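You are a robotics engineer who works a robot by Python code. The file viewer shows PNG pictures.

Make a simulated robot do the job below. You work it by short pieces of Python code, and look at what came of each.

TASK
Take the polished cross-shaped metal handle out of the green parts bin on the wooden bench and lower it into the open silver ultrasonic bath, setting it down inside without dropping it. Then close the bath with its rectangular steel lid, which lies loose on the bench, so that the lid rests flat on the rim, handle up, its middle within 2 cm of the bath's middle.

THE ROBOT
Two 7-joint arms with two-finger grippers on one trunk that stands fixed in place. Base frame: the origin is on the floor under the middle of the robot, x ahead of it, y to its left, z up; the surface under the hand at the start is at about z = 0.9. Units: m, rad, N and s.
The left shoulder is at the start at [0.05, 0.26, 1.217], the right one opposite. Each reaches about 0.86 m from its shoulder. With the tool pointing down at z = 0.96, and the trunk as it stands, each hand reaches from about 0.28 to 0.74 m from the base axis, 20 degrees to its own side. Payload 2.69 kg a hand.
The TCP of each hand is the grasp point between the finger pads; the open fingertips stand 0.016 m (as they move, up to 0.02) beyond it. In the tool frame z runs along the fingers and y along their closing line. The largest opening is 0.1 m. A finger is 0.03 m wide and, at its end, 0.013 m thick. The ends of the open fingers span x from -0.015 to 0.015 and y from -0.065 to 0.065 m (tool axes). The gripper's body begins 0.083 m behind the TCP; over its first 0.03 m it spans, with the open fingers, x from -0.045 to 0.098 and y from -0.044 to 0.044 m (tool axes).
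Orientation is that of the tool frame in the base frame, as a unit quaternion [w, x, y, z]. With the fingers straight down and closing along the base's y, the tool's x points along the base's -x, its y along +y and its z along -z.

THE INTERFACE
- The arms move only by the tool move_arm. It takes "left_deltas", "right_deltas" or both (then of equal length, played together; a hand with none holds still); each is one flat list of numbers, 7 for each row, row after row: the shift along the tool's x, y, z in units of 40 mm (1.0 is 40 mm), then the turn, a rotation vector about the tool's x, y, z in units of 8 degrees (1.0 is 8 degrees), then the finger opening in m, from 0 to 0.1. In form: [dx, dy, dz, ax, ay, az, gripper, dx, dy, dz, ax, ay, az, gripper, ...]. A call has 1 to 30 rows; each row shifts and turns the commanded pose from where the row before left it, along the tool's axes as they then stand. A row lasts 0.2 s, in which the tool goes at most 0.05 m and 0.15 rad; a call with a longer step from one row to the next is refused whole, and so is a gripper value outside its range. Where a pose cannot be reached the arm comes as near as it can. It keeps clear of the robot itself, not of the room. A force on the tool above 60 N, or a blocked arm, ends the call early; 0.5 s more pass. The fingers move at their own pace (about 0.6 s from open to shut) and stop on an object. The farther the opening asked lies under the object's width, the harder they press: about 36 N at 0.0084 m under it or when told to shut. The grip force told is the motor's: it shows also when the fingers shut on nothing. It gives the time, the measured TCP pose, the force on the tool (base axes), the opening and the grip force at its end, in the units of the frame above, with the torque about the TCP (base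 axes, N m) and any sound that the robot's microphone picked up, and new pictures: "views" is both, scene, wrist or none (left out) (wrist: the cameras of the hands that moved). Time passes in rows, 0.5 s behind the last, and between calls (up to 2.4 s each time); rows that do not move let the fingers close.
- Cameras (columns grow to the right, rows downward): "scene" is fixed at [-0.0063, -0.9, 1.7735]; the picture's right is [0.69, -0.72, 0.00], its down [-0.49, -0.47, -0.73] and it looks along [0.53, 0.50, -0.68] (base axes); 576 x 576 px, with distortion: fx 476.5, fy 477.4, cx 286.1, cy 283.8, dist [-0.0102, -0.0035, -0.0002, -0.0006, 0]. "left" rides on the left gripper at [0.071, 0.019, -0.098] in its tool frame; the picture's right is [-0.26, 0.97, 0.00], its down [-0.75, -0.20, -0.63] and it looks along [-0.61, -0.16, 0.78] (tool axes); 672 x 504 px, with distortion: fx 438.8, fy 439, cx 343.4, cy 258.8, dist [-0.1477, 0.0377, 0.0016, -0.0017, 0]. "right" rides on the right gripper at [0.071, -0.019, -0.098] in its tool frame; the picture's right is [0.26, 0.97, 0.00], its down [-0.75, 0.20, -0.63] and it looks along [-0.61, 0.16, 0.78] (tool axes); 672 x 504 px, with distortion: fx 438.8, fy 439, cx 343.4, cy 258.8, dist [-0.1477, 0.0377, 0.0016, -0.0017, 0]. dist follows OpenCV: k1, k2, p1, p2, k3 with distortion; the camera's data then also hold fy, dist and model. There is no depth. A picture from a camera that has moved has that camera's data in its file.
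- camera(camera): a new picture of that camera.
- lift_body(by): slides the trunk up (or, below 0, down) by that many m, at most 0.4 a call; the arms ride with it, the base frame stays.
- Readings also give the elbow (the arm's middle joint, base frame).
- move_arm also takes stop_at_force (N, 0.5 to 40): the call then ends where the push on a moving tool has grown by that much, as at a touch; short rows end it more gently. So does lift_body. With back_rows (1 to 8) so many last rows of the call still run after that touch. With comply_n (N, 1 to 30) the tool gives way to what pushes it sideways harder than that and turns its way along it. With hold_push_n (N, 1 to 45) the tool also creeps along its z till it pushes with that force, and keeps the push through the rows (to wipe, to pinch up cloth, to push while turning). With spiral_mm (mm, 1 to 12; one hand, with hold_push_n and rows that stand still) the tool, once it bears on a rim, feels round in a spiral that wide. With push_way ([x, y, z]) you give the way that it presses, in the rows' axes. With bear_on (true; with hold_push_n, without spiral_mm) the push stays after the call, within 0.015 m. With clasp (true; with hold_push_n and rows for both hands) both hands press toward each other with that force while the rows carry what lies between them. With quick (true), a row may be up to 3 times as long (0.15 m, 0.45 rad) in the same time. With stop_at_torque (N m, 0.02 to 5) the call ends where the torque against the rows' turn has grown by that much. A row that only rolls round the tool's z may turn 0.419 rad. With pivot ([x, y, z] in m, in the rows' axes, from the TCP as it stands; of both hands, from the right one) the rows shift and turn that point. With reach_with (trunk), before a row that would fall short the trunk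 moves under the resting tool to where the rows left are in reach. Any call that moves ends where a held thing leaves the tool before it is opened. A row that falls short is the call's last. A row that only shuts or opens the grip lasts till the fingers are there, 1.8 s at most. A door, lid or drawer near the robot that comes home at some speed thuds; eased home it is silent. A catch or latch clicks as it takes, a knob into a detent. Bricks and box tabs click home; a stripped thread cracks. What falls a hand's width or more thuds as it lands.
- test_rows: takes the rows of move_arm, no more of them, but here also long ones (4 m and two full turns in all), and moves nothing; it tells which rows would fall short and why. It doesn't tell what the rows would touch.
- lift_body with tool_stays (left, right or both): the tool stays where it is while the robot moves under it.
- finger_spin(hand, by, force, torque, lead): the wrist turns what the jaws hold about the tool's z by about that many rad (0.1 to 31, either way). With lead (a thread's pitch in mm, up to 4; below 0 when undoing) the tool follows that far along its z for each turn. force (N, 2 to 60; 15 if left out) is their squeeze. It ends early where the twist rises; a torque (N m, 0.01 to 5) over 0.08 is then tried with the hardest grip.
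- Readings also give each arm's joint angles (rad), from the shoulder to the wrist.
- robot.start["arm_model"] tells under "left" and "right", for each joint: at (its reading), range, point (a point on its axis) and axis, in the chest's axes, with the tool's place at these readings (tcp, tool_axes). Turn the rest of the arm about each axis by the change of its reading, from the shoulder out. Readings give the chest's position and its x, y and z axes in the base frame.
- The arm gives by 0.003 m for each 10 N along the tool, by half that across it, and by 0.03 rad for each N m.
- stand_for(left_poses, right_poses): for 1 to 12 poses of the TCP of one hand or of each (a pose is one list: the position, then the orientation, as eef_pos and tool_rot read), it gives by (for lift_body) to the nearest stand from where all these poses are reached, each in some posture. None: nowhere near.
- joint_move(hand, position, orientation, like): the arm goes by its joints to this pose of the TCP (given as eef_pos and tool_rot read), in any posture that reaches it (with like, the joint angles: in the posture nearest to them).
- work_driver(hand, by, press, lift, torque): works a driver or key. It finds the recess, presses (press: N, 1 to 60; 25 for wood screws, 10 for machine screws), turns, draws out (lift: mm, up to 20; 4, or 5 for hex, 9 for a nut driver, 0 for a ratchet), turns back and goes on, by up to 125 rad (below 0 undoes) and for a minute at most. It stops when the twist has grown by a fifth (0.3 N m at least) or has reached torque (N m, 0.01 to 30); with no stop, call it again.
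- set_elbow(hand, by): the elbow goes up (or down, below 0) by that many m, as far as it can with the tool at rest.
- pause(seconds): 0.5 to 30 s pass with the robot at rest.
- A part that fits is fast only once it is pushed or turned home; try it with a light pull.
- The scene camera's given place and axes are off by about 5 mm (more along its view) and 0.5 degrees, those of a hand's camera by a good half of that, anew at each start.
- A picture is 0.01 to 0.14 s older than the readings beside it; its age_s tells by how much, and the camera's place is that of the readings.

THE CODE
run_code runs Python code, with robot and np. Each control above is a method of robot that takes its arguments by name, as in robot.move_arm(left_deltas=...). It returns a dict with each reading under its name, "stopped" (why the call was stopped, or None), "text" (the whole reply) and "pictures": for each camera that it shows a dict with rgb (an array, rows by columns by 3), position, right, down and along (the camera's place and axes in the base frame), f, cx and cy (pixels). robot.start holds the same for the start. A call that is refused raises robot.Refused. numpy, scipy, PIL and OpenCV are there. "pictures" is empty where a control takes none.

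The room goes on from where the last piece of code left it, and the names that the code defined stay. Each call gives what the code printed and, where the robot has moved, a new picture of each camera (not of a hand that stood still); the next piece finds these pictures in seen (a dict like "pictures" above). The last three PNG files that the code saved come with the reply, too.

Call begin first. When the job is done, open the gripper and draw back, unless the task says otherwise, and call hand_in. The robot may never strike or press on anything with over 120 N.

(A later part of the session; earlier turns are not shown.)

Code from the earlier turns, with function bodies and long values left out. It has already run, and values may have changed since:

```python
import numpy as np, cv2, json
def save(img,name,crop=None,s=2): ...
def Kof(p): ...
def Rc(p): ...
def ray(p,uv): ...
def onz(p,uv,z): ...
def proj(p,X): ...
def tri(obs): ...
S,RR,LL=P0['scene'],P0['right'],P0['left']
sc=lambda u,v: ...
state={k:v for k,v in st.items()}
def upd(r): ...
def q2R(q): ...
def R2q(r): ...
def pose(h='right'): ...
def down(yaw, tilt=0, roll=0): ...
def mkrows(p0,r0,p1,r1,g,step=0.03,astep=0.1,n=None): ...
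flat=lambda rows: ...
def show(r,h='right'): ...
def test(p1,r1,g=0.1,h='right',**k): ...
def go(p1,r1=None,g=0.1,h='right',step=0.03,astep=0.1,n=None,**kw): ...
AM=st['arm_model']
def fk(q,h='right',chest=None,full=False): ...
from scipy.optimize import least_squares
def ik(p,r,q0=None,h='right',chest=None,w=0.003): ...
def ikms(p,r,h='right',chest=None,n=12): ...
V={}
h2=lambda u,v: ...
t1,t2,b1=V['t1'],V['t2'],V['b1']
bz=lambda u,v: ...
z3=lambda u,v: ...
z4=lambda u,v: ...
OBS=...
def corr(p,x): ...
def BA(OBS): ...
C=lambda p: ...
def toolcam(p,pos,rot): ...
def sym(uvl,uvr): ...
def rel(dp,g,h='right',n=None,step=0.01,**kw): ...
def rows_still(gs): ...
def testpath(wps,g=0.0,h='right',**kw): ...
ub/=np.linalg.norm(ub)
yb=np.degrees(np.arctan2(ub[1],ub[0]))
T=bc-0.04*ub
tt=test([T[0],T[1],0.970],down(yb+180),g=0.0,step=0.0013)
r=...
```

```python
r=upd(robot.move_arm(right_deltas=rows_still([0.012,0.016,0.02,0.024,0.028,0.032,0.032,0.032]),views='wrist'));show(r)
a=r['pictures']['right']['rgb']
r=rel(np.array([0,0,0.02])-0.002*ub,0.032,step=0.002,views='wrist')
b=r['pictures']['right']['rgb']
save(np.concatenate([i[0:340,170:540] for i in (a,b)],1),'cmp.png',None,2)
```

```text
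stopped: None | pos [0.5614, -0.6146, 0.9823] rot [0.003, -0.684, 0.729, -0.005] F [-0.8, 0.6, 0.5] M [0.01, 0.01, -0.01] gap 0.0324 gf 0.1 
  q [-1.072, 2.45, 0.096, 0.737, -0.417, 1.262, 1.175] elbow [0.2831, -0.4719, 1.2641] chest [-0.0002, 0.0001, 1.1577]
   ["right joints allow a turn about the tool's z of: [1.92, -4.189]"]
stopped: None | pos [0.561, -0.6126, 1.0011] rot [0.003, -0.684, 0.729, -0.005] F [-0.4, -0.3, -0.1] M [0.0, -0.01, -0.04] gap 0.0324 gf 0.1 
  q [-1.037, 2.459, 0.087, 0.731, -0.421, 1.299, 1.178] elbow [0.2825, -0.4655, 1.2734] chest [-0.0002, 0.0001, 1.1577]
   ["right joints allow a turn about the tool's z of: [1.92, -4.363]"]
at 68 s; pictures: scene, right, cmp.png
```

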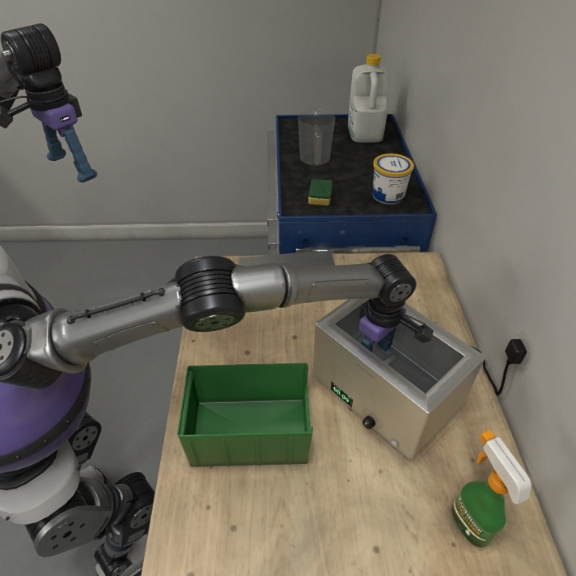

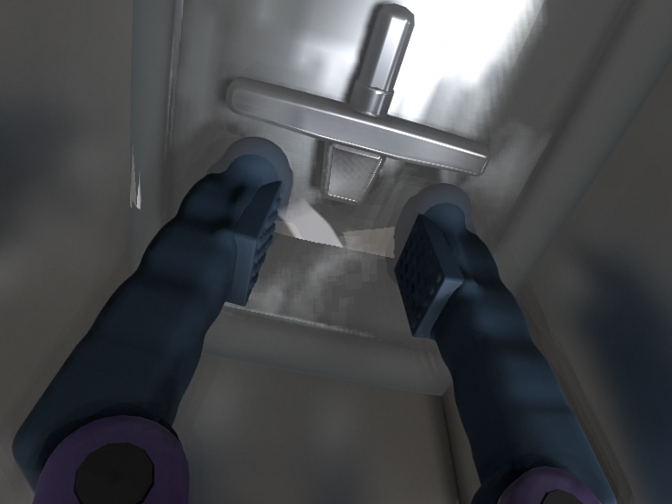

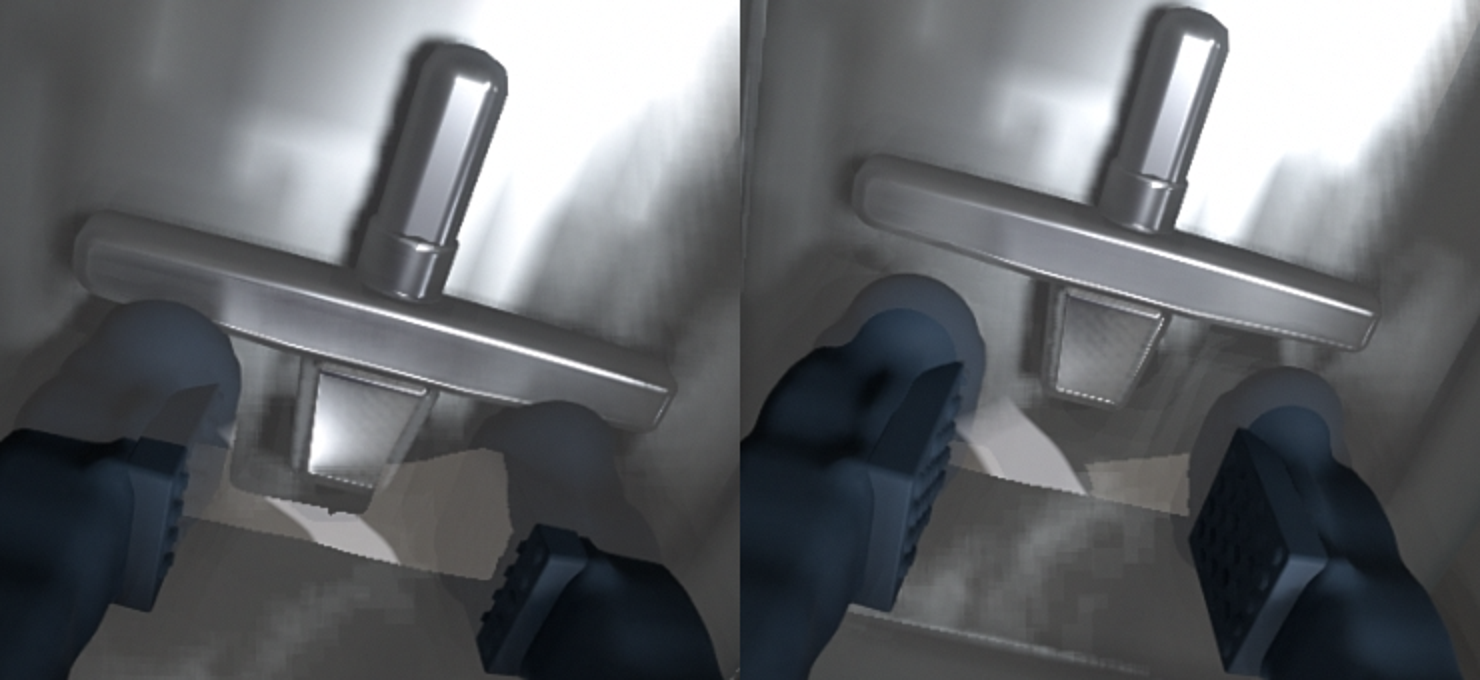

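```python
print(testpath([([T[0],T[1],1.06],down(yb+180,0),6),([T[0],T[1],1.16],down(yb+180,15),10),([0.56,-0.63,1.2],down(yb+180,25),5)],g=0.032))
r=go([T[0],T[1],1.06],down(yb+180,0),g=0.032,step=0.005,stop_at_force=6)
if not r['stopped']:
    r=go([T[0],T[1],1.16],down(yb+180,15),g=0.032,step=0.008)
    r=go([0.56,-0.63,1.2],down(yb+180,25),g=0.1,step=0.01,views='both')
    V['t6']=r['pictures']['right']
    save(V['t6']['rgb'],'t6.png',None,2)
```

```text
every row is in reach
stopped: None | pos [0.5604, -0.6165, 1.0604] rot [0.002, -0.685, 0.729, 0.0] F [0.3, -0.9, -0.2] M [-0.01, -0.01, 0.04] gap 0.0324 gf 0.0 
  q [-1.0, 2.484, 0.086, 0.609, -0.414, 1.456, 1.148] elbow [0.2823, -0.4613, 1.2812] chest [-0.0003, 0.0001, 1.1577]
   ["right joints allow a turn about the tool's z of: [1.92, -4.189]"]
stopped: None | pos [0.5618, -0.6141, 1.1599] rot [-0.097, -0.678, 0.723, -0.089] F [0.3, -0.7, -0.6] M [-0.03, 0.03, 0.01] gap 0.0324 gf 0.1 
  q [-0.857, 2.532, 0.272, 0.632, -0.855, 1.562, 1.29] elbow [0.2695, -0.4453, 1.3214] chest [-0.0005, -0.0002, 1.1566]
   ["right joints allow a turn about the tool's z of: [1.571, -4.363]"]
stopped: None | pos [0.5616, -0.6288, 1.2014] rot [-0.159, -0.669, 0.711, -0.147] F [-0.6, 0.3, 0.1] M [-0.03, -0.02, 0.0] gap 0.1 gf 0.1 
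  q [-0.836, 2.559, 0.325, 0.609, -1.056, 1.585, 1.297] elbow [0.2727, -0.437, 1.3324] chest [0.0001, 0.0007, 1.1576]
   ["right joints allow a turn about the tool's z of: [1.571, -4.189]"]
at 75 s; pictures: scene, right, t6.png
```

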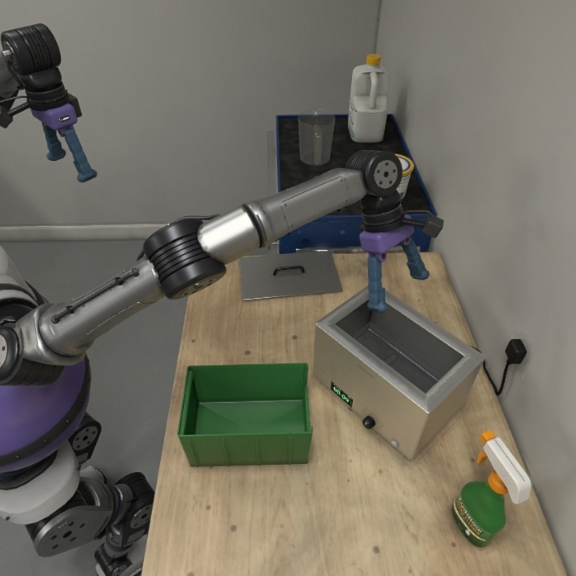

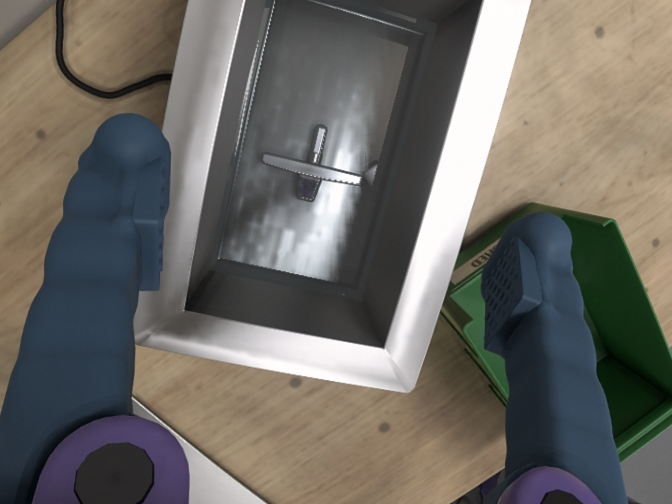

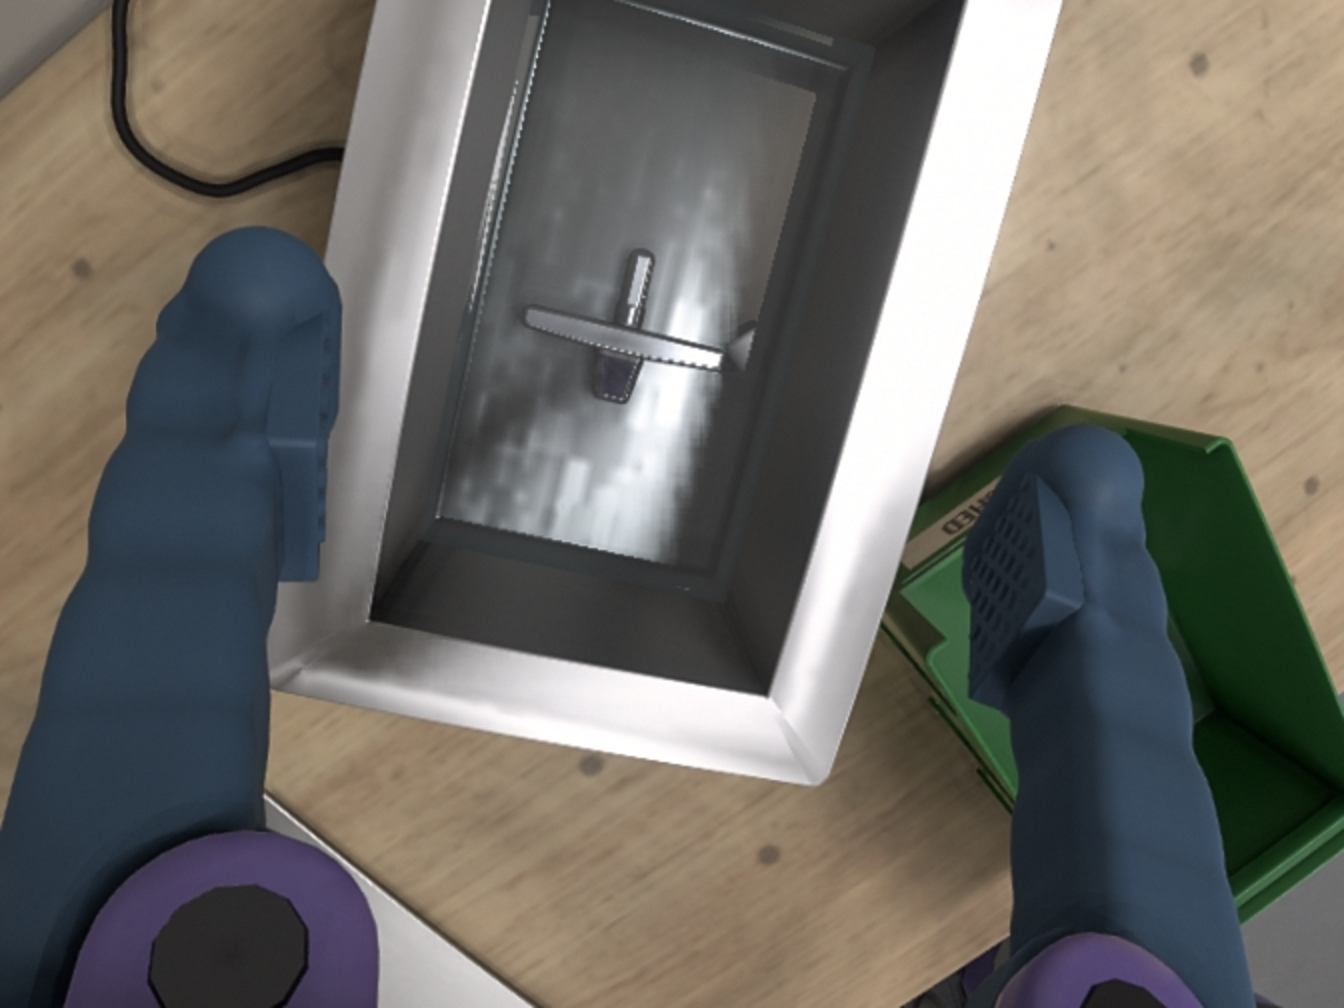

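```python
t6=V['t6']
print('ia',tri([(C(t6),h2(770,697)),(C(t1),h2(911,165)),(C(t2),h2(539,13))]),onz(C(t6),h2(770,697),1.08))
print('ib',tri([(C(t6),h2(369,621)),(C(t1),h2(1000,448)),(C(t2),h2(983,148))]),onz(C(t6),h2(369,621),1.08))
ch=np.array(state['chest position'])
for name,p,rr in [('lid',[0.69,-0.245,0.94],down(141.3,20)),('bath',[0.5585,-0.655,1.115],down(yb+180,20))]:
    out=ikms(p,rr,n=25)
    print(name)
    for e,q in out:
        if e<1e-3: print('  ',np.round(q,2),'elbow',fk(q,full=True)[2][3])
print(test([0.62,-0.3,1.15],down(141.3,20),step=0.04))
```

```text
ia (array([ 0.5063, -0.5427,  1.0841]), [0.0005698216683394148, 0.0007848224013161501, 0.0004376363637327447]) [ 0.5053 -0.5403  1.08  ]
ib (array([ 0.6248, -0.5514,  1.0846]), [0.0010546730035738139, 0.0008699239074673557, 0.0010629305961388769]) [ 0.6266 -0.5487  1.08  ]
lid
   [ 1.17  0.25 -0.76  1.01  0.51 -1.73 -2.07] elbow [ 0.3537 -0.3275  1.0459]
   [ 1.93  0.19 -2.55  1.01 -1.07  0.99  1.28] elbow [ 0.361  -0.3096  1.2582]
   [ 1.11  0.17 -0.55  1.01 -2.84  1.77  0.97] elbow [ 0.3505 -0.3035  1.0269]
   [ 1.11 -0.38  0.55  1.01  2.29  1.61  0.42] elbow [ 0.3352 -0.146   1.0344]
   [ 1.11  0.16 -0.54  1.01  0.29 -1.77 -2.18] elbow [ 0.3504 -0.3027  1.0263]
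   [ 1.93  0.19 -2.55  1.01 -1.07  0.99  1.28] elbow [ 0.361  -0.3096  1.2582]
   [ 1.11 -0.38  0.55  1.01  2.29  1.61  0.42] elbow [ 0.3352 -0.146   1.0344]
bath
   [ 1.47  0.67 -0.27  0.68  0.04 -1.98 -2.11] elbow [ 0.3119 -0.4611  1.1513]
   [ 1.76  0.88 -1.32  0.68 -2.17  1.84  1.31] elbow [ 0.2714 -0.5004  1.2046]
   [-0.96  2.38  0.59  0.68 -1.25  1.53  1.35] elbow [ 0.2609 -0.4799  1.2849]
   [ 1.99  0.87 -1.93  0.68 -1.73  1.7   1.36] elbow [ 0.2607 -0.4991  1.2438]
   [ 1.51  0.75 -0.52  0.68 -2.84  1.97  1.12] elbow [ 0.2995 -0.4763  1.1608]
   [1.72 0.24 1.21 0.68 1.51 1.62 0.67] elbow [ 0.3621 -0.3545  1.2112]
   [2.17 0.36 2.5  0.68 0.05 1.29 1.  ] elbow [ 0.3104 -0.3877  1.3159]
   [1.73 0.23 1.23 0.68 1.49 1.61 0.67] elbow [ 0.362  -0.3537  1.2132]
   [ 2.09  0.83 -2.21  0.68  1.62 -1.62 -1.77] elbow [ 0.2591 -0.4929  1.2627]
   [1.88 0.21 1.64 0.68 1.04 1.46 0.72] elbow [ 0.3535 -0.3483  1.2543]
   [-0.89  2.55  0.03  0.68 -0.72  1.37  1.25] elbow [ 0.2751 -0.444   1.3143]
   [-1.03  2.32  0.84  0.68 -1.45  1.6   1.36] elbow [ 0.2592 -0.49    1.2688]
   [-0.89  2.55  0.03  0.68 -0.72  1.37  1.25] elbow [ 0.2751 -0.444   1.3143]
   [-0.89  2.53  0.08  0.68 -0.77  1.38  1.26] elbow [ 0.2734 -0.4473  1.3127]
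every row is in reach
at 75 s; pictures: scene
```

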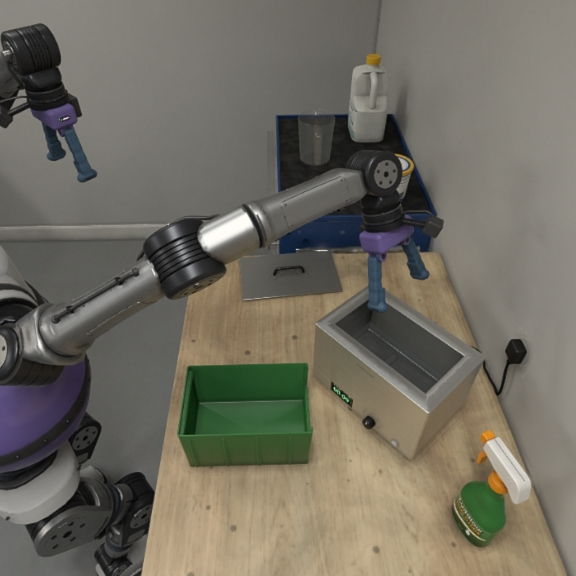

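```python
for t in (20,30,40):
    print(t,testpath([([0.62,-0.3,1.17],down(141.3,t),10),([0.69,-0.245,1.03],down(141.3,t),6),([0.69,-0.245,0.935],down(141.3,t),5)],g=0.05))
qa=np.array(state['right_joint angles'])
def sweep(qa,qb,n=11):
    for s in np.linspace(0,1,n):
        q=qa+(qb-qa)*s;P,Rr,pts=fk(q,full=True);print(round(s,1),'tcp',P,'z',Rr.apply([0,0,1]),'wrist',pts[5],'elbow',pts[3])
for p in ([0.3,-0.5,1.25],[0.25,-0.62,1.25]):
    rr=down(141.3,10)
    q1,e1,_=ik(np.array(p),rr,q0=[0.8,2.1,-0.6,1.8,-0.9,1.5,0.8]);q2,e2,_=ik(np.array(p),rr,q0=[2.2,1.0,-2.0,1.8,-1.2,1.6,1.1])
    print(p,q1,e1,q2,e2);sweep(q1,q2,6)
```

```text
20 right hand would fall short: row 12, 13, 14, 15, 16 (row 12: joint 1, 2 at its end (1 is at the shoulder); short by 0.027 m and 0.0 rad; another posture of the arm reaches the last pose; with reach_with the robot looks for a place from which the rows are in reach)
30 right hand would fall short: row 13, 14, 15, 16, 20 (row 13: joint 1, 2 at its end (1 is at the shoulder); short by 0.028 m and 0.0 rad; another posture of the arm reaches the last pose; with reach_with the robot looks for a place from which the rows are in reach)
40 right hand would fall short: row 13, 14, 15, 16, 19, 20 (row 13: joint 1, 2 at its end (1 is at the shoulder); short by 0.019 m and 0.0 rad; another posture of the arm reaches the last pose; with reach_with the robot looks for a place from which the rows are in reach)
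[0.3, -0.5, 1.25] [ 0.4686  2.3833 -0.1412  1.8279 -0.8706  1.6279  0.7384] 2.36347486316177e-06 [ 0.4886  2.2305 -0.0328  1.828  -0.9765  1.7539  0.8342] 1.3825022935857963e-05
0.0 tcp [ 0.3  -0.5   1.25] z [ 0.1355 -0.1086 -0.9848] wrist [ 0.2723 -0.4777  1.4519] elbow [-0.0396 -0.4883  1.3785]
0.2 tcp [ 0.3001 -0.4997  1.2498] z [ 0.1338 -0.1079 -0.9851] wrist [ 0.2727 -0.4775  1.4517] elbow [-0.0373 -0.4952  1.3721]
0.4 tcp [ 0.3001 -0.4995  1.2497] z [ 0.133  -0.1076 -0.9853] wrist [ 0.2729 -0.4774  1.4517] elbow [-0.0349 -0.5018  1.3656]
0.6 tcp [ 0.3001 -0.4995  1.2497] z [ 0.1331 -0.1077 -0.9852] wrist [ 0.2729 -0.4774  1.4517] elbow [-0.0324 -0.5083  1.3589]
0.8 tcp [ 0.3001 -0.4997  1.2498] z [ 0.1339 -0.108  -0.9851] wrist [ 0.2727 -0.4775  1.4518] elbow [-0.0298 -0.5145  1.352 ]
1.0 tcp [ 0.3  -0.5   1.25] z [ 0.1356 -0.1086 -0.9848] wrist [ 0.2723 -0.4777  1.4519] elbow [-0.027  -0.5205  1.345 ]
[0.25, -0.62, 1.25] [ 0.6537  2.2943 -0.3837  1.6051 -1.0424  1.7409  0.4201] 2.324267586189957e-06 [ 0.7955  2.0453 -0.2397  1.6052 -1.2636  1.9868  0.5337] 1.6952301675657958e-05
0.0 tcp [ 0.25 -0.62  1.25] z [ 0.1355 -0.1086 -0.9848] wrist [ 0.2223 -0.5977  1.4519] elbow [-0.0647 -0.5116  1.3378]
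0.2 tcp [ 0.2499 -0.6197  1.2492] z [ 0.1322 -0.1059 -0.9855] wrist [ 0.2229 -0.598   1.4512] elbow [-0.0617 -0.5216  1.3249]
0.4 tcp [ 0.2498 -0.6196  1.2488] z [ 0.1307 -0.1049 -0.9859] wrist [ 0.2231 -0.5981  1.4509] elbow [-0.0579 -0.5309  1.3121]
0.6 tcp [ 0.2499 -0.6197  1.2489] z [ 0.1307 -0.1053 -0.9858] wrist [ 0.2232 -0.5981  1.451 ] elbow [-0.0532 -0.5396  1.2992]
0.8 tcp [ 0.2499 -0.6198  1.2493] z [ 0.1324 -0.1066 -0.9854] wrist [ 0.2229 -0.5979  1.4513] elbow [-0.0475 -0.5477  1.2865]
1.0 tcp [ 0.25 -0.62  1.25] z [ 0.1356 -0.1086 -0.9848] wrist [ 0.2223 -0.5977  1.4519] elbow [-0.041 -0.555  1.274]
at 75 s; pictures: scene
```

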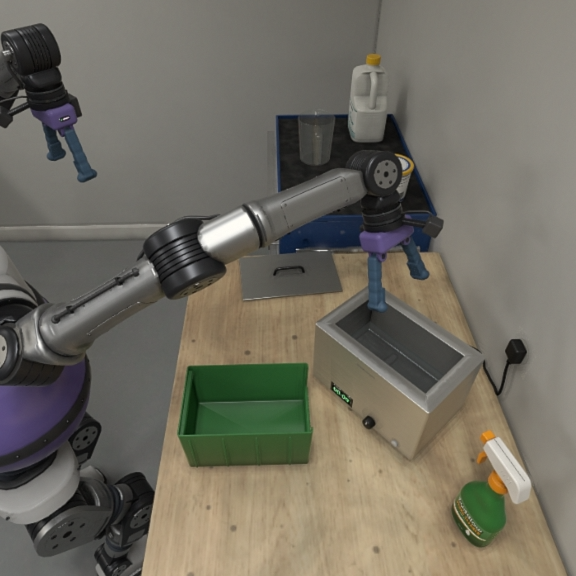

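```python
chH=np.array([0,0,1.24])
def sweep(qa,qb,n=11,chest=None):
    for s in np.linspace(0,1,n):
        q=qa+(qb-qa)*s;P,Rr,pts=fk(q,chest=chest,full=True);print(round(s,1),'tcp',P,'z',Rr.apply([0,0,1]),'wrist',pts[5],'elbow',pts[3])
pA=np.array([0.38,-0.56,1.24]);rr=down(141.3,10)
q1,e1,_=ik(pA,rr,q0=[0.0,2.2,0.0,1.4,-0.9,1.5,0.8],chest=chH)
print(q1,e1)
pB=np.array([0.46,-0.45,1.22])
q2,e2,_=ik(pB,rr,q0=[2.4,0.9,-2.3,1.4,-1.2,1.6,1.1],chest=chH)
print(q2,e2);sweep(q1,q2,11,chH)
q3,e3,_=ik(pA,rr,q0=[2.4,1.0,-2.3,1.4,-1.2,1.6,1.1],chest=chH)
print(q3,e3);sweep(q1,q3,11,chH)
```

```text
[ 0.1969  2.1966 -0.1482  1.7067 -1.0658  1.4353  0.7073] 2.2555765855235474e-06
[ 2.581   1.1325 -2.3034  1.7158 -1.3273  1.6575  1.1211] 2.0503976292243554e-06
0.0 tcp [ 0.38 -0.56  1.24] z [ 0.1355 -0.1086 -0.9848] wrist [ 0.3523 -0.5377  1.4419] elbow [ 0.032  -0.5292  1.431 ]
0.1 tcp [ 0.3515 -0.5879  1.2143] z [ 0.164  -0.0107 -0.9864] wrist [ 0.318  -0.5857  1.4165] elbow [ 0.0004 -0.55    1.3907]
0.2 tcp [ 0.3398 -0.5944  1.1798] z [ 0.1857  0.0991 -0.9776] wrist [ 0.3018 -0.6148  1.3802] elbow [-0.0133 -0.5667  1.346 ]
0.3 tcp [ 0.345  -0.5825  1.1464] z [ 0.1936  0.2044 -0.9596] wrist [ 0.3054 -0.6245  1.3431] elbow [-0.0095 -0.5789  1.3036]
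0.4 tcp [ 0.3631 -0.5572  1.1219] z [ 0.1832  0.2883 -0.9399] wrist [ 0.3256 -0.6164  1.3146] elbow [ 0.0095 -0.5868  1.2696]
0.5 tcp [ 0.3877 -0.5245  1.1102] z [ 0.157   0.3366 -0.9285] wrist [ 0.3556 -0.5935  1.3006] elbow [ 0.0392 -0.5903  1.2487]
0.6 tcp [ 0.413  -0.4909  1.1118] z [ 0.1246  0.3389 -0.9325] wrist [ 0.3875 -0.5604  1.303 ] elbow [ 0.0738 -0.5897  1.2438]
0.7 tcp [ 0.4347 -0.4625  1.1251] z [ 0.0993  0.2908 -0.9516] wrist [ 0.4145 -0.522   1.3202] elbow [ 0.1069 -0.5853  1.2554]
0.8 tcp [ 0.4507 -0.4442  1.1481] z [ 0.0922  0.1938 -0.9767] wrist [ 0.4319 -0.4839  1.3484] elbow [ 0.1326 -0.5774  1.2817]
0.9 tcp [ 0.4597 -0.4396  1.1798] z [ 0.1066  0.0562 -0.9927] wrist [ 0.438  -0.4511  1.3833] elbow [ 0.1457 -0.5663  1.3192]
1.0 tcp [ 0.46 -0.45  1.22] z [ 0.1355 -0.1086 -0.9848] wrist [ 0.4323 -0.4277  1.4219] elbow [ 0.143  -0.5525  1.3628]
[ 2.6847  1.4755 -2.1369  1.7067 -1.5431  1.9858  0.8567] 3.6317656263315407e-06
0.0 tcp [ 0.38 -0.56  1.24] z [ 0.1355 -0.1086 -0.9848] wrist [ 0.3523 -0.5377  1.4419] elbow [ 0.032  -0.5292  1.431 ]
0.1 tcp [ 0.3428 -0.5949  1.2323] z [ 0.1548 -0.0657 -0.9858] wrist [ 0.3111 -0.5814  1.4344] elbow [-0.0054 -0.5443  1.3994]
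0.2 tcp [ 0.3169 -0.614   1.2127] z [ 0.1693 -0.0035 -0.9856] wrist [ 0.2823 -0.6133  1.4147] elbow [-0.0288 -0.5573  1.3612]
0.3 tcp [ 0.3052 -0.6194  1.1885] z [ 0.1778  0.0651 -0.9819] wrist [ 0.2689 -0.6328  1.3898] elbow [-0.0377 -0.5681  1.3216]
0.4 tcp [ 0.307  -0.6142  1.1666] z [ 0.1778  0.1265 -0.9759] wrist [ 0.2706 -0.6402  1.3667] elbow [-0.033  -0.5768  1.2855]
0.5 tcp [ 0.3189 -0.6022  1.1525] z [ 0.1691  0.1683 -0.9711] wrist [ 0.2843 -0.6367  1.3516] elbow [-0.0173 -0.5832  1.2571]
0.6 tcp [ 0.3364 -0.5872  1.149 ] z [ 0.1546  0.1805 -0.9713] wrist [ 0.3048 -0.6242  1.3482] elbow [ 0.0055 -0.5876  1.2392]
0.7 tcp [ 0.3549 -0.5729  1.1571] z [ 0.1401  0.1575 -0.9775] wrist [ 0.3263 -0.6052  1.3575] elbow [ 0.0311 -0.59    1.2333]
0.8 tcp [ 0.3705 -0.5623  1.176 ] z [ 0.1312  0.0981 -0.9865] wrist [ 0.3436 -0.5824  1.3782] elbow [ 0.0549 -0.5906  1.2392]
0.9 tcp [ 0.3797 -0.5576  1.2043] z [ 0.1306  0.0065 -0.9914] wrist [ 0.353  -0.559   1.4076] elbow [ 0.0726 -0.5895  1.2553]
1.0 tcp [ 0.38 -0.56  1.24] z [ 0.1355 -0.1086 -0.9848] wrist [ 0.3523 -0.5377  1.4419] elbow [ 0.0809 -0.5869  1.2784]
at 75 s; pictures: none, as the robot has not moved
```

```python
pM=np.array([0.36,-0.55,1.21]);rM=down(141.3,15)
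r=go(pM,rM,g=0.06,step=0.025)
r=upd(robot.lift_body(by=0.08,tool_stays='right'));show(r)
def ik_fix(p,r,q0,j,val,h='right'):
    rg=np.array(AM[h]['range'])
    def f(q):
        P,Rr=fk(q,h);return np.r_[P-p,0.2*(r.inv()*Rr).as_rotvec(),(q[j]-val),0.0005*(q-q0)]
    s=least_squares(f,np.clip(q0,rg[:,0]+.06,rg[:,1]-.06),bounds=(rg[:,0]+.05,rg[:,1]-.05));e=f(s.x);return s.x,np.linalg.norm(e[:6])
q=np.array(state['right_joint angles']);QS=[]
for v in np.linspace(q[0],2.5,7)[1:]:
    q0=q.copy();q0[2]-=v-q[0];q0[0]=v
    q,e=ik_fix(pM,rM,q0,0,v);QS.append(q);print(np.round(q,2),round(e,4),fk(q,full=True)[2][3])
```

```text
stopped: None | pos [0.3563, -0.5505, 1.2079] rot [0.043, 0.936, -0.328, 0.124] F [0.3, 0.3, -0.2] M [-0.01, 0.02, -0.01] gap 0.0604 gf 0.1 
  q [0.368, 1.972, 0.075, 1.756, -1.293, 1.752, 0.831] elbow [0.0197, -0.563, 1.2858] chest [0.0001, -0.0007, 1.1572]
   ["right joints allow a turn about the tool's z of: [2.443, -3.84]"]
stopped: None | pos [0.3572, -0.5508, 1.2085] rot [0.044, 0.935, -0.329, 0.123] F [0.2, -0.3, 0.3] M [0.03, 0.0, 0.01] gap 0.0604 gf 0.0 
  q [0.618, 1.88, -0.288, 1.916, -1.415, 1.641, 0.894] elbow [0.0111, -0.5754, 1.3248] chest [-0.0008, 0.0001, 1.2368]
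[ 0.93  1.67 -0.44  1.9  -1.56  1.87  0.91] 0.0 [ 0.0407 -0.5891  1.2656]
[ 1.25  1.63 -0.71  1.9  -1.6   1.91  0.91] 0.0 [ 0.0477 -0.5901  1.2531]
[ 1.56  1.62 -1.01  1.9  -1.61  1.93  0.91] 0.0 [ 0.0512 -0.5903  1.2473]
[ 1.87  1.61 -1.31  1.9  -1.62  1.95  0.91] 0.0 [ 0.0536 -0.5904  1.2434]
[ 2.19  1.61 -1.62  1.9  -1.63  1.96  0.91] 0.0011 [ 0.055  -0.5904  1.2396]
[ 2.5   1.62 -1.93  1.91 -1.64  1.96  0.91] 0.0043 [ 0.0569 -0.5904  1.2352]
at 79 s; pictures: scene, right, left
```

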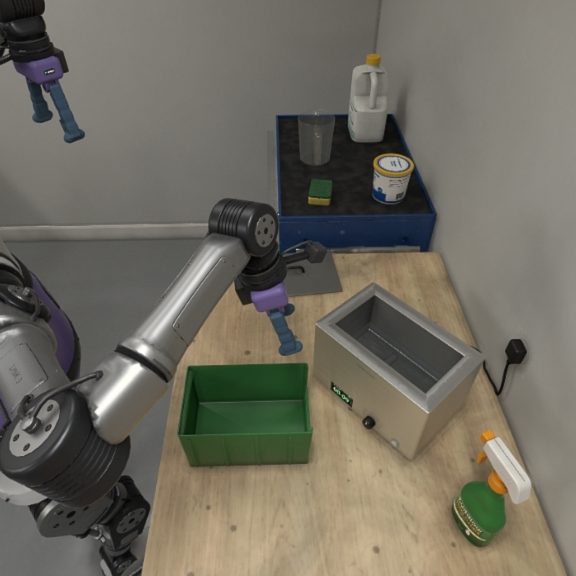

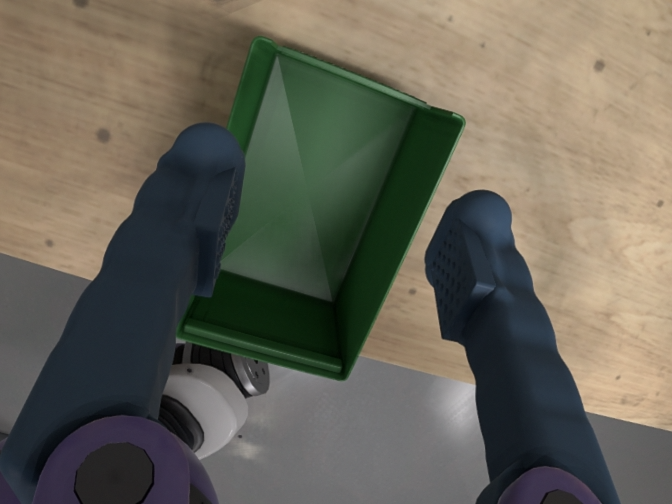

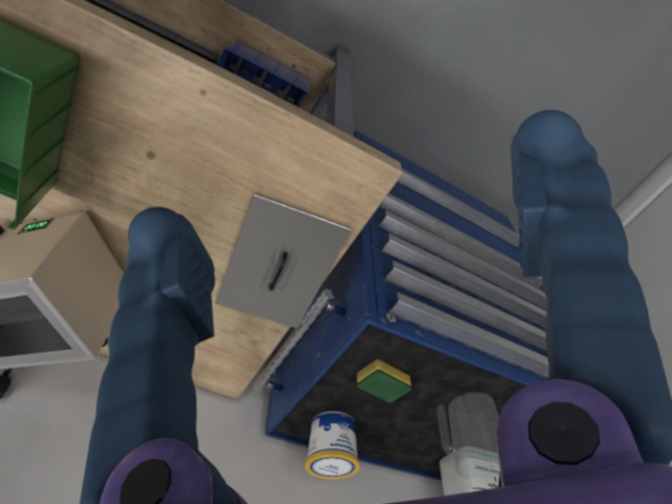

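```python
def minz(qa,qb): return min(fk(qa+(qb-qa)*s)[0][2] for s in np.linspace(0,1,21))
qa=np.array(state['right_joint angles'])
print(minz(qa,QS[2]))
pB=np.array([0.45,-0.47,1.22])
qB,e=ik_fix(pB,rM,np.array([2.4,1.2,-2.1,1.7,-1.4,1.7,1.1]),0,2.4);print(qB,e,minz(QS[2],qB))
if minz(qa,QS[2])>1.17 and minz(QS[2],qB)>1.16:
    r=upd(robot.joint_move(hand='right',position=list(map(float,pM)),orientation=R2q(rM),like=list(map(float,QS[2]))));show(r)
    qa=np.array(state['right_joint angles'])
    if minz(qa,qB)>1.16:
        r=upd(robot.joint_move(hand='right',position=list(map(float,pB)),orientation=R2q(rM),like=list(map(float,qB))));show(r)
```

```text
1.1983729591880121
[ 2.4     1.2637 -2.0078  1.7819 -1.5076  1.766   1.126 ] 3.3770339171569634e-07 1.1996142317983134
stopped: None | pos [0.3604, -0.5513, 1.2114] rot [0.043, 0.935, -0.33, 0.124] F [0.3, 1.1, 0.6] M [0.0, -0.02, 0.0] gap 0.0604 gf 0.0 
  q [1.262, 1.63, -0.724, 1.906, -1.599, 1.918, 0.916] elbow [0.0454, -0.5896, 1.253] chest [0.0012, 0.0008, 1.2354]
stopped: None | pos [0.4503, -0.4692, 1.2204] rot [0.045, 0.935, -0.328, 0.123] F [-0.1, 0.1, -0.3] M [-0.01, 0.01, -0.03] gap 0.0604 gf 0.0 
  q [2.302, 1.274, -1.883, 1.782, -1.531, 1.806, 1.127] elbow [0.141, -0.5718, 1.3082] chest [0.0014, 0.0009, 1.2353]
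at 84 s; pictures: scene, right
```

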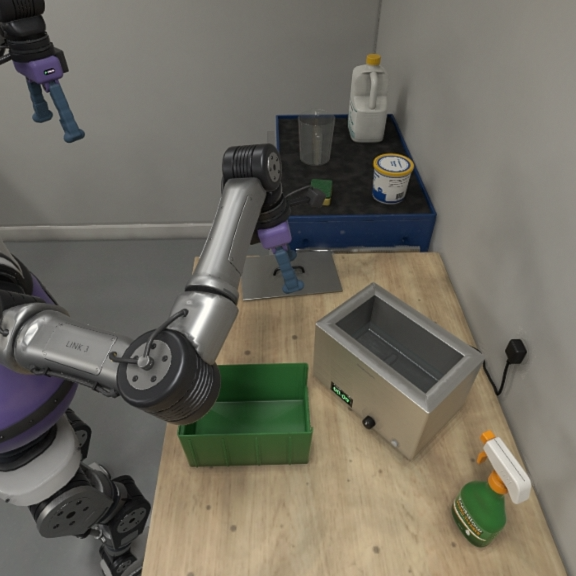

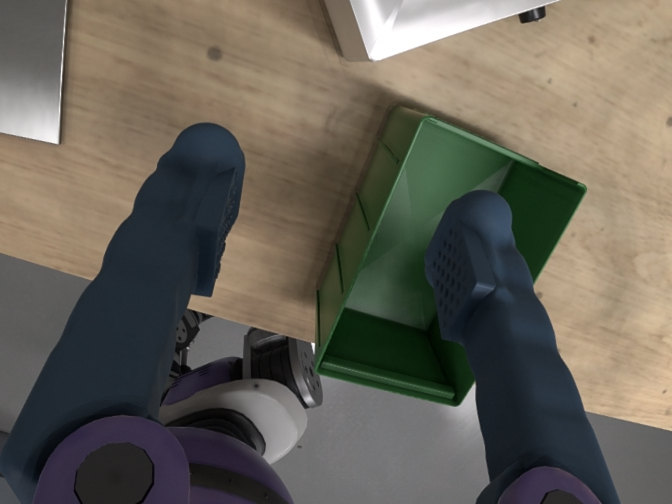

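```python
for t in (15,20,25):
    print(t,testpath([([0.69,-0.245,1.15],down(141.3,t),10),([0.69,-0.245,0.935],down(141.3,t),6),([0.69,-0.245,1.16],down(141.3,t),4),([0.5585,-0.655,1.16],down(yb+180,t),8),([0.5585,-0.655,1.11],down(yb+180,t),2)],g=0.05))
r=go([0.68,-0.24,1.15],down(141.3,25),g=0.1,step=0.025,views='both')
V['l1']=r['pictures']['right']
save(V['l1']['rgb'],'l1.png',None,2)
```

```text
15 every row is in reach
20 every row is in reach
25 every row is in reach
stopped: None | pos [0.6812, -0.2414, 1.1492] rot [0.07, 0.921, -0.324, 0.203] F [0.0, 0.6, -0.5] M [-0.04, 0.01, -0.03] gap 0.1 gf 0.1 
  q [1.918, 0.379, -1.913, 1.084, -1.613, 1.442, 1.354] elbow [0.3468, -0.3644, 1.3335] chest [0.0003, 0.0006, 1.2367]
   ["right joints allow a turn about the tool's z of: [1.571, -4.363]"]
at 87 s; pictures: scene, right, l1.png
```

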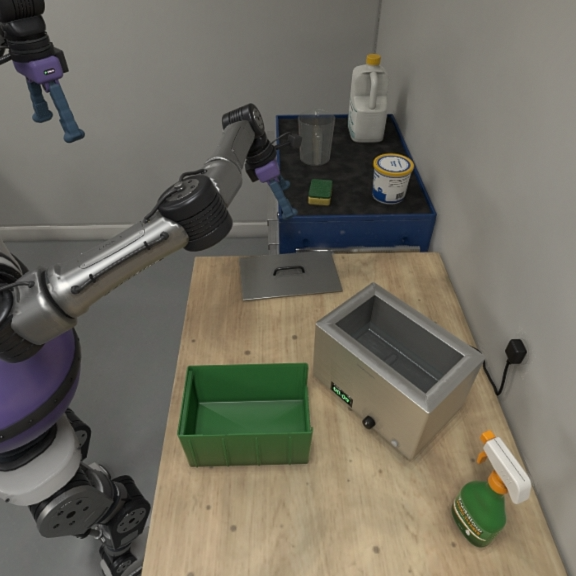

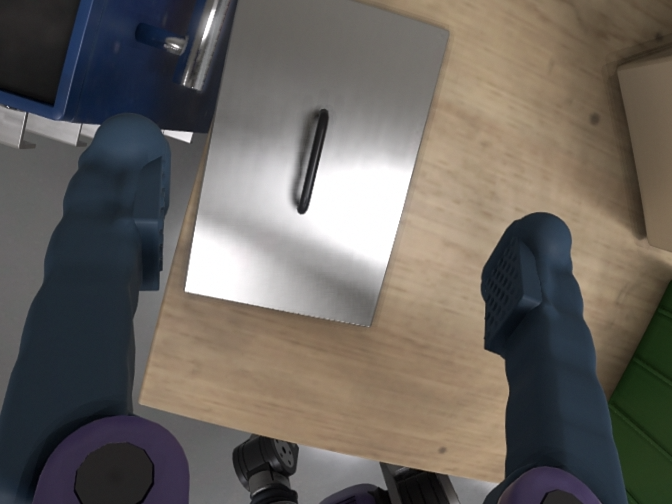

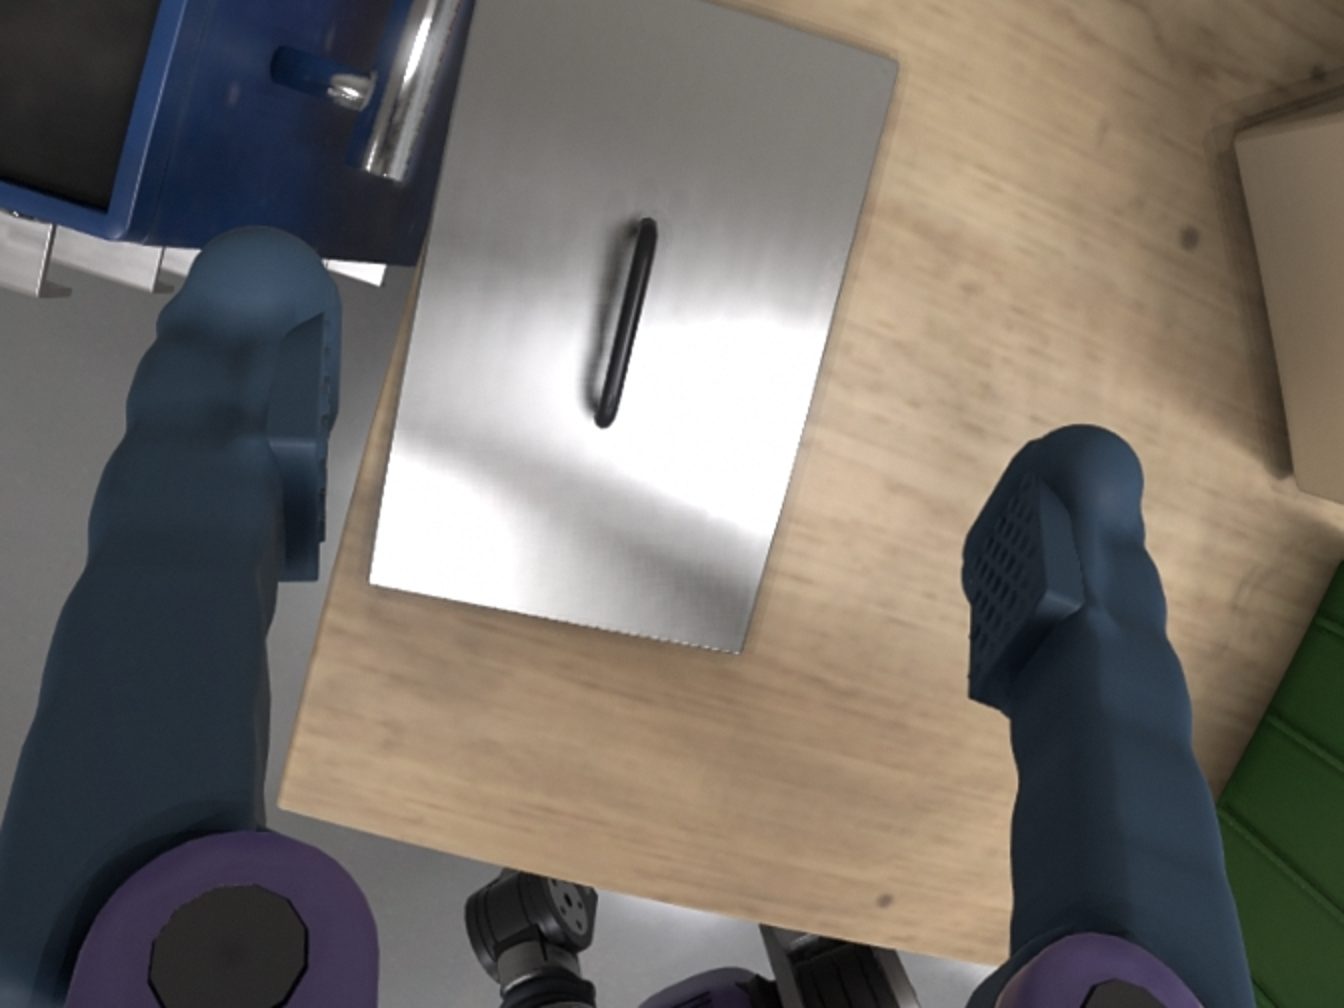

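```python
l1=V['l1']
OBS['lidA'].append((l1,h2(742,654)));OBS['lidB'].append((l1,h2(898,62)))
OBS['lidD']=[(RR,h2(847,560)),(l1,h2(369,583))]
OBS['k2'].append((l1,h2(885,900)));
OBS['ia'].append((t6,h2(770,697)));OBS['ib'].append((t6,h2(369,621)))
OBS['k1'].append((t6,h2(768,854)))
OBS['k5']=[(RR,h2(462,353)),(l1,h2(1189,237)),(t6,h2(591,765))]
xc,PT=BA(OBS)
for n in PT:
    if n[0] in 'kil': print(n,PT[n],[np.round(proj(corr(p,xc),PT[n])[0]-uv,1).tolist() for p,uv in OBS[n]])
A_,B_,D_=PT['lidA'],PT['lidB'],PT['lidD']
print('size',np.linalg.norm(B_-A_),np.linalg.norm(D_-A_),'centre',(B_+D_)/2,'head',np.degrees(np.arctan2(*(B_-A_)[1::-1])),np.degrees(np.arctan2(*(D_-A_)[1::-1])))
print('bar',tri([(C(l1),h2(627,322)),(C(RR),h2(651,587))]))
for z in(0.925,0.93): print(onz(C(l1),h2(649,219),z),onz(C(l1),h2(603,428),z),np.linalg.norm(onz(C(l1),h2(617,320),z)-onz(C(l1),h2(638,324),z)))
print('cart bar',tri([(C(l1),h2(385,180)),(C(RR),h2(694,655))]))
save(RR['rgb'],'a.png',(285,255,365,320),12)
save(b1['rgb'],'b.png',(612,275,672,360),10)
```

```text
rms 10.826475433817674 x [ 0.0006  0.0056 -0.0004 -0.0002  0.0031  0.0008]
k1 [ 0.4303 -0.3592  0.9009] [[-0.2, 0.3], [1.3, -0.4], [0.6, -1.7], [0.7, 0.6]]
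k2 [ 0.366  -0.2418  0.9027] [[-1.1, 0.5], [0.6, -0.4], [0.7, -1.1], [-0.2, 2.3]]
k3 [ 0.1505 -0.6218  0.9033] [[-0.4, 0.1], [-0.4, -0.1]]
k4 [ 0.1433 -0.5633  0.9031] [[-0.2, 0.0], [-0.3, -0.0]]
ia [ 0.5064 -0.5424  1.0814] [[0.5, -1.9], [-0.1, 0.3], [0.9, 0.4], [-0.1, -1.4]]
ib [ 0.6256 -0.5514  1.0832] [[1.4, -1.2], [1.6, 0.8], [1.3, -0.4]]
ic [ 0.6117 -0.7694  1.0774] [[0.1, -1.5], [0.3, 0.8]]
id [ 0.4905 -0.7586  1.0781] [[0.1, -1.2], [0.3, 1.0]]
lidA [ 0.5354 -0.2324  0.9062] [[-1.6, -0.6], [0.7, -0.0], [-0.2, -0.0]]
lidB [ 0.7383 -0.3947  0.9061] [[-1.4, 0.3], [0.0, -0.2], [-0.2, 0.1]]
lidD [ 0.6395 -0.103   0.9065] [[-0.7, -0.2], [-0.3, 0.2]]
k5 [ 0.5448 -0.4364  0.9502] [[-32.1, 17.9], [-0.7, 111.4], [-0.0, -0.5]]
size 0.2598075854718043 0.16601710764289876 centre [ 0.6889 -0.2489  0.9063] head -38.66406572582346 51.18396850053075
bar (array([ 0.6895, -0.2467,  0.9245]), [0.0028161622003297733, 0.0028161622003297065])
[ 0.7214 -0.2738  0.925 ] [ 0.6573 -0.2231  0.925 ] 0.008182842119029915
[ 0.7212 -0.2733  0.93  ] [ 0.658  -0.2233  0.93  ] 0.00806325021076777
cart bar (array([ 0.7813, -0.1864,  0.8989]), [0.0017704731375638235, 0.001770473137563871])
at 87 s; pictures: a.png, b.png
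```

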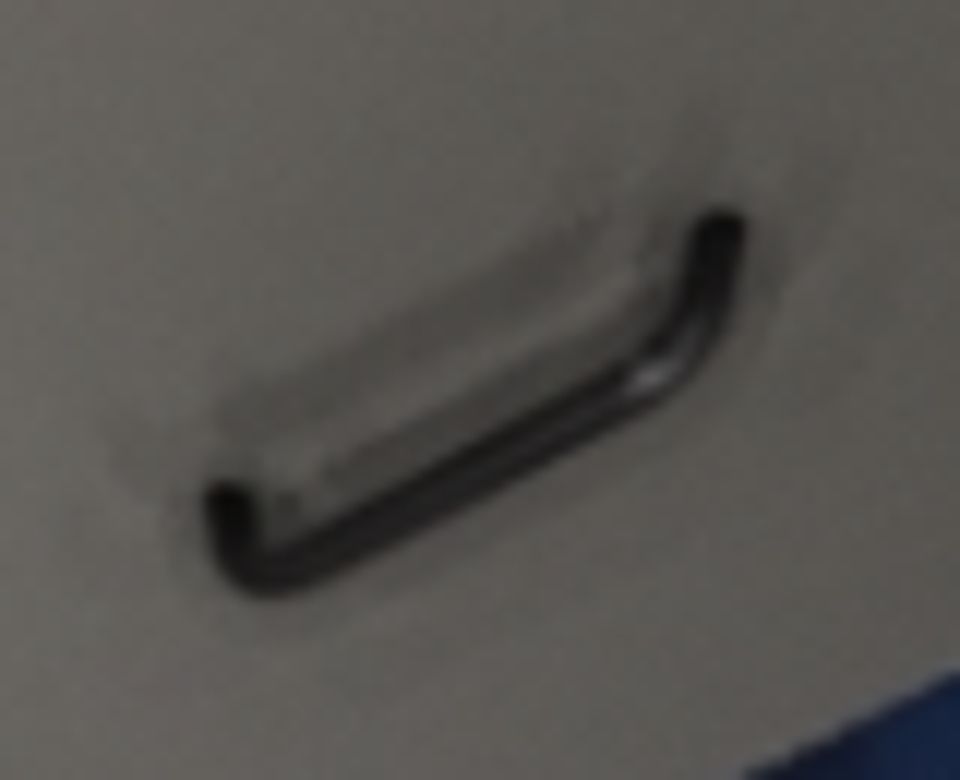

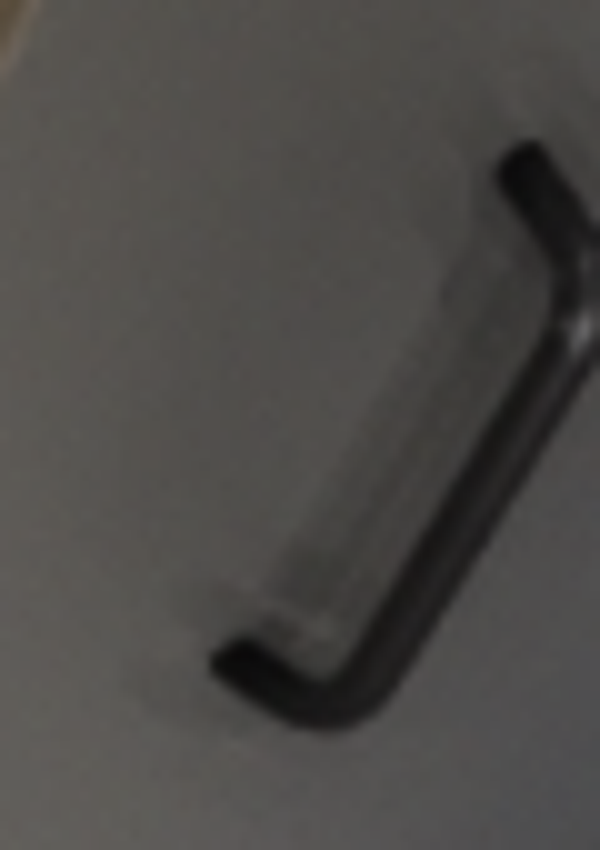

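```python
OBS['k5']=[(l1,h2(1189,237)),(t6,h2(591,765))]
print(tri([(C(p),uv) for p,uv in OBS['k5']]))
del OBS['k5']
xc,PT=BA(OBS)
A_,B_,D_=PT['lidA'],PT['lidB'],PT['lidD']
lc=(B_+D_)/2;yl=np.degrees(np.arctan2(*(B_-A_)[1::-1]))
bc=np.mean([PT[k] for k in('ia','ib','ic','id')],0)
print('lid',lc,yl,'bath',bc)
hc=(onz(C(l1),h2(649,219),.922)+onz(C(l1),h2(603,428),.922))/2;print(hc)
TL=18
r=go([hc[0],hc[1],0.99],down(yl+180,TL),g=0.04,step=0.015,views='both')
V['l2']=r['pictures']['right']
save(V['l2']['rgb'],'l2.png',None,2)
```

```text
(array([ 0.5899, -0.4539,  0.9657]), [0.043906663958403494, 0.043906663958403515])
rms 0.788365476060108 x [ 0.0003  0.0063 -0.0007 -0.0004  0.0028  0.0008]
lid [ 0.6889 -0.2489  0.9062] -38.63974689053475 bath [ 0.5586 -0.6554  1.0797]
[ 0.6893 -0.2486  0.922 ]
stopped: None | pos [0.6881, -0.2486, 0.991] rot [0.052, 0.931, -0.329, 0.15] F [0.3, -0.5, -0.5] M [-0.01, -0.03, 0.03] gap 0.04 gf 0.1 
  q [1.66, 0.367, -1.951, 0.983, -1.62, 1.239, 1.339] elbow [0.3633, -0.3596, 1.2559] chest [0.0004, 0.0004, 1.2372]
   ["right joints allow a turn about the tool's z of: [1.571, -4.189]"]
at 90 s; pictures: scene, right, l2.png
```

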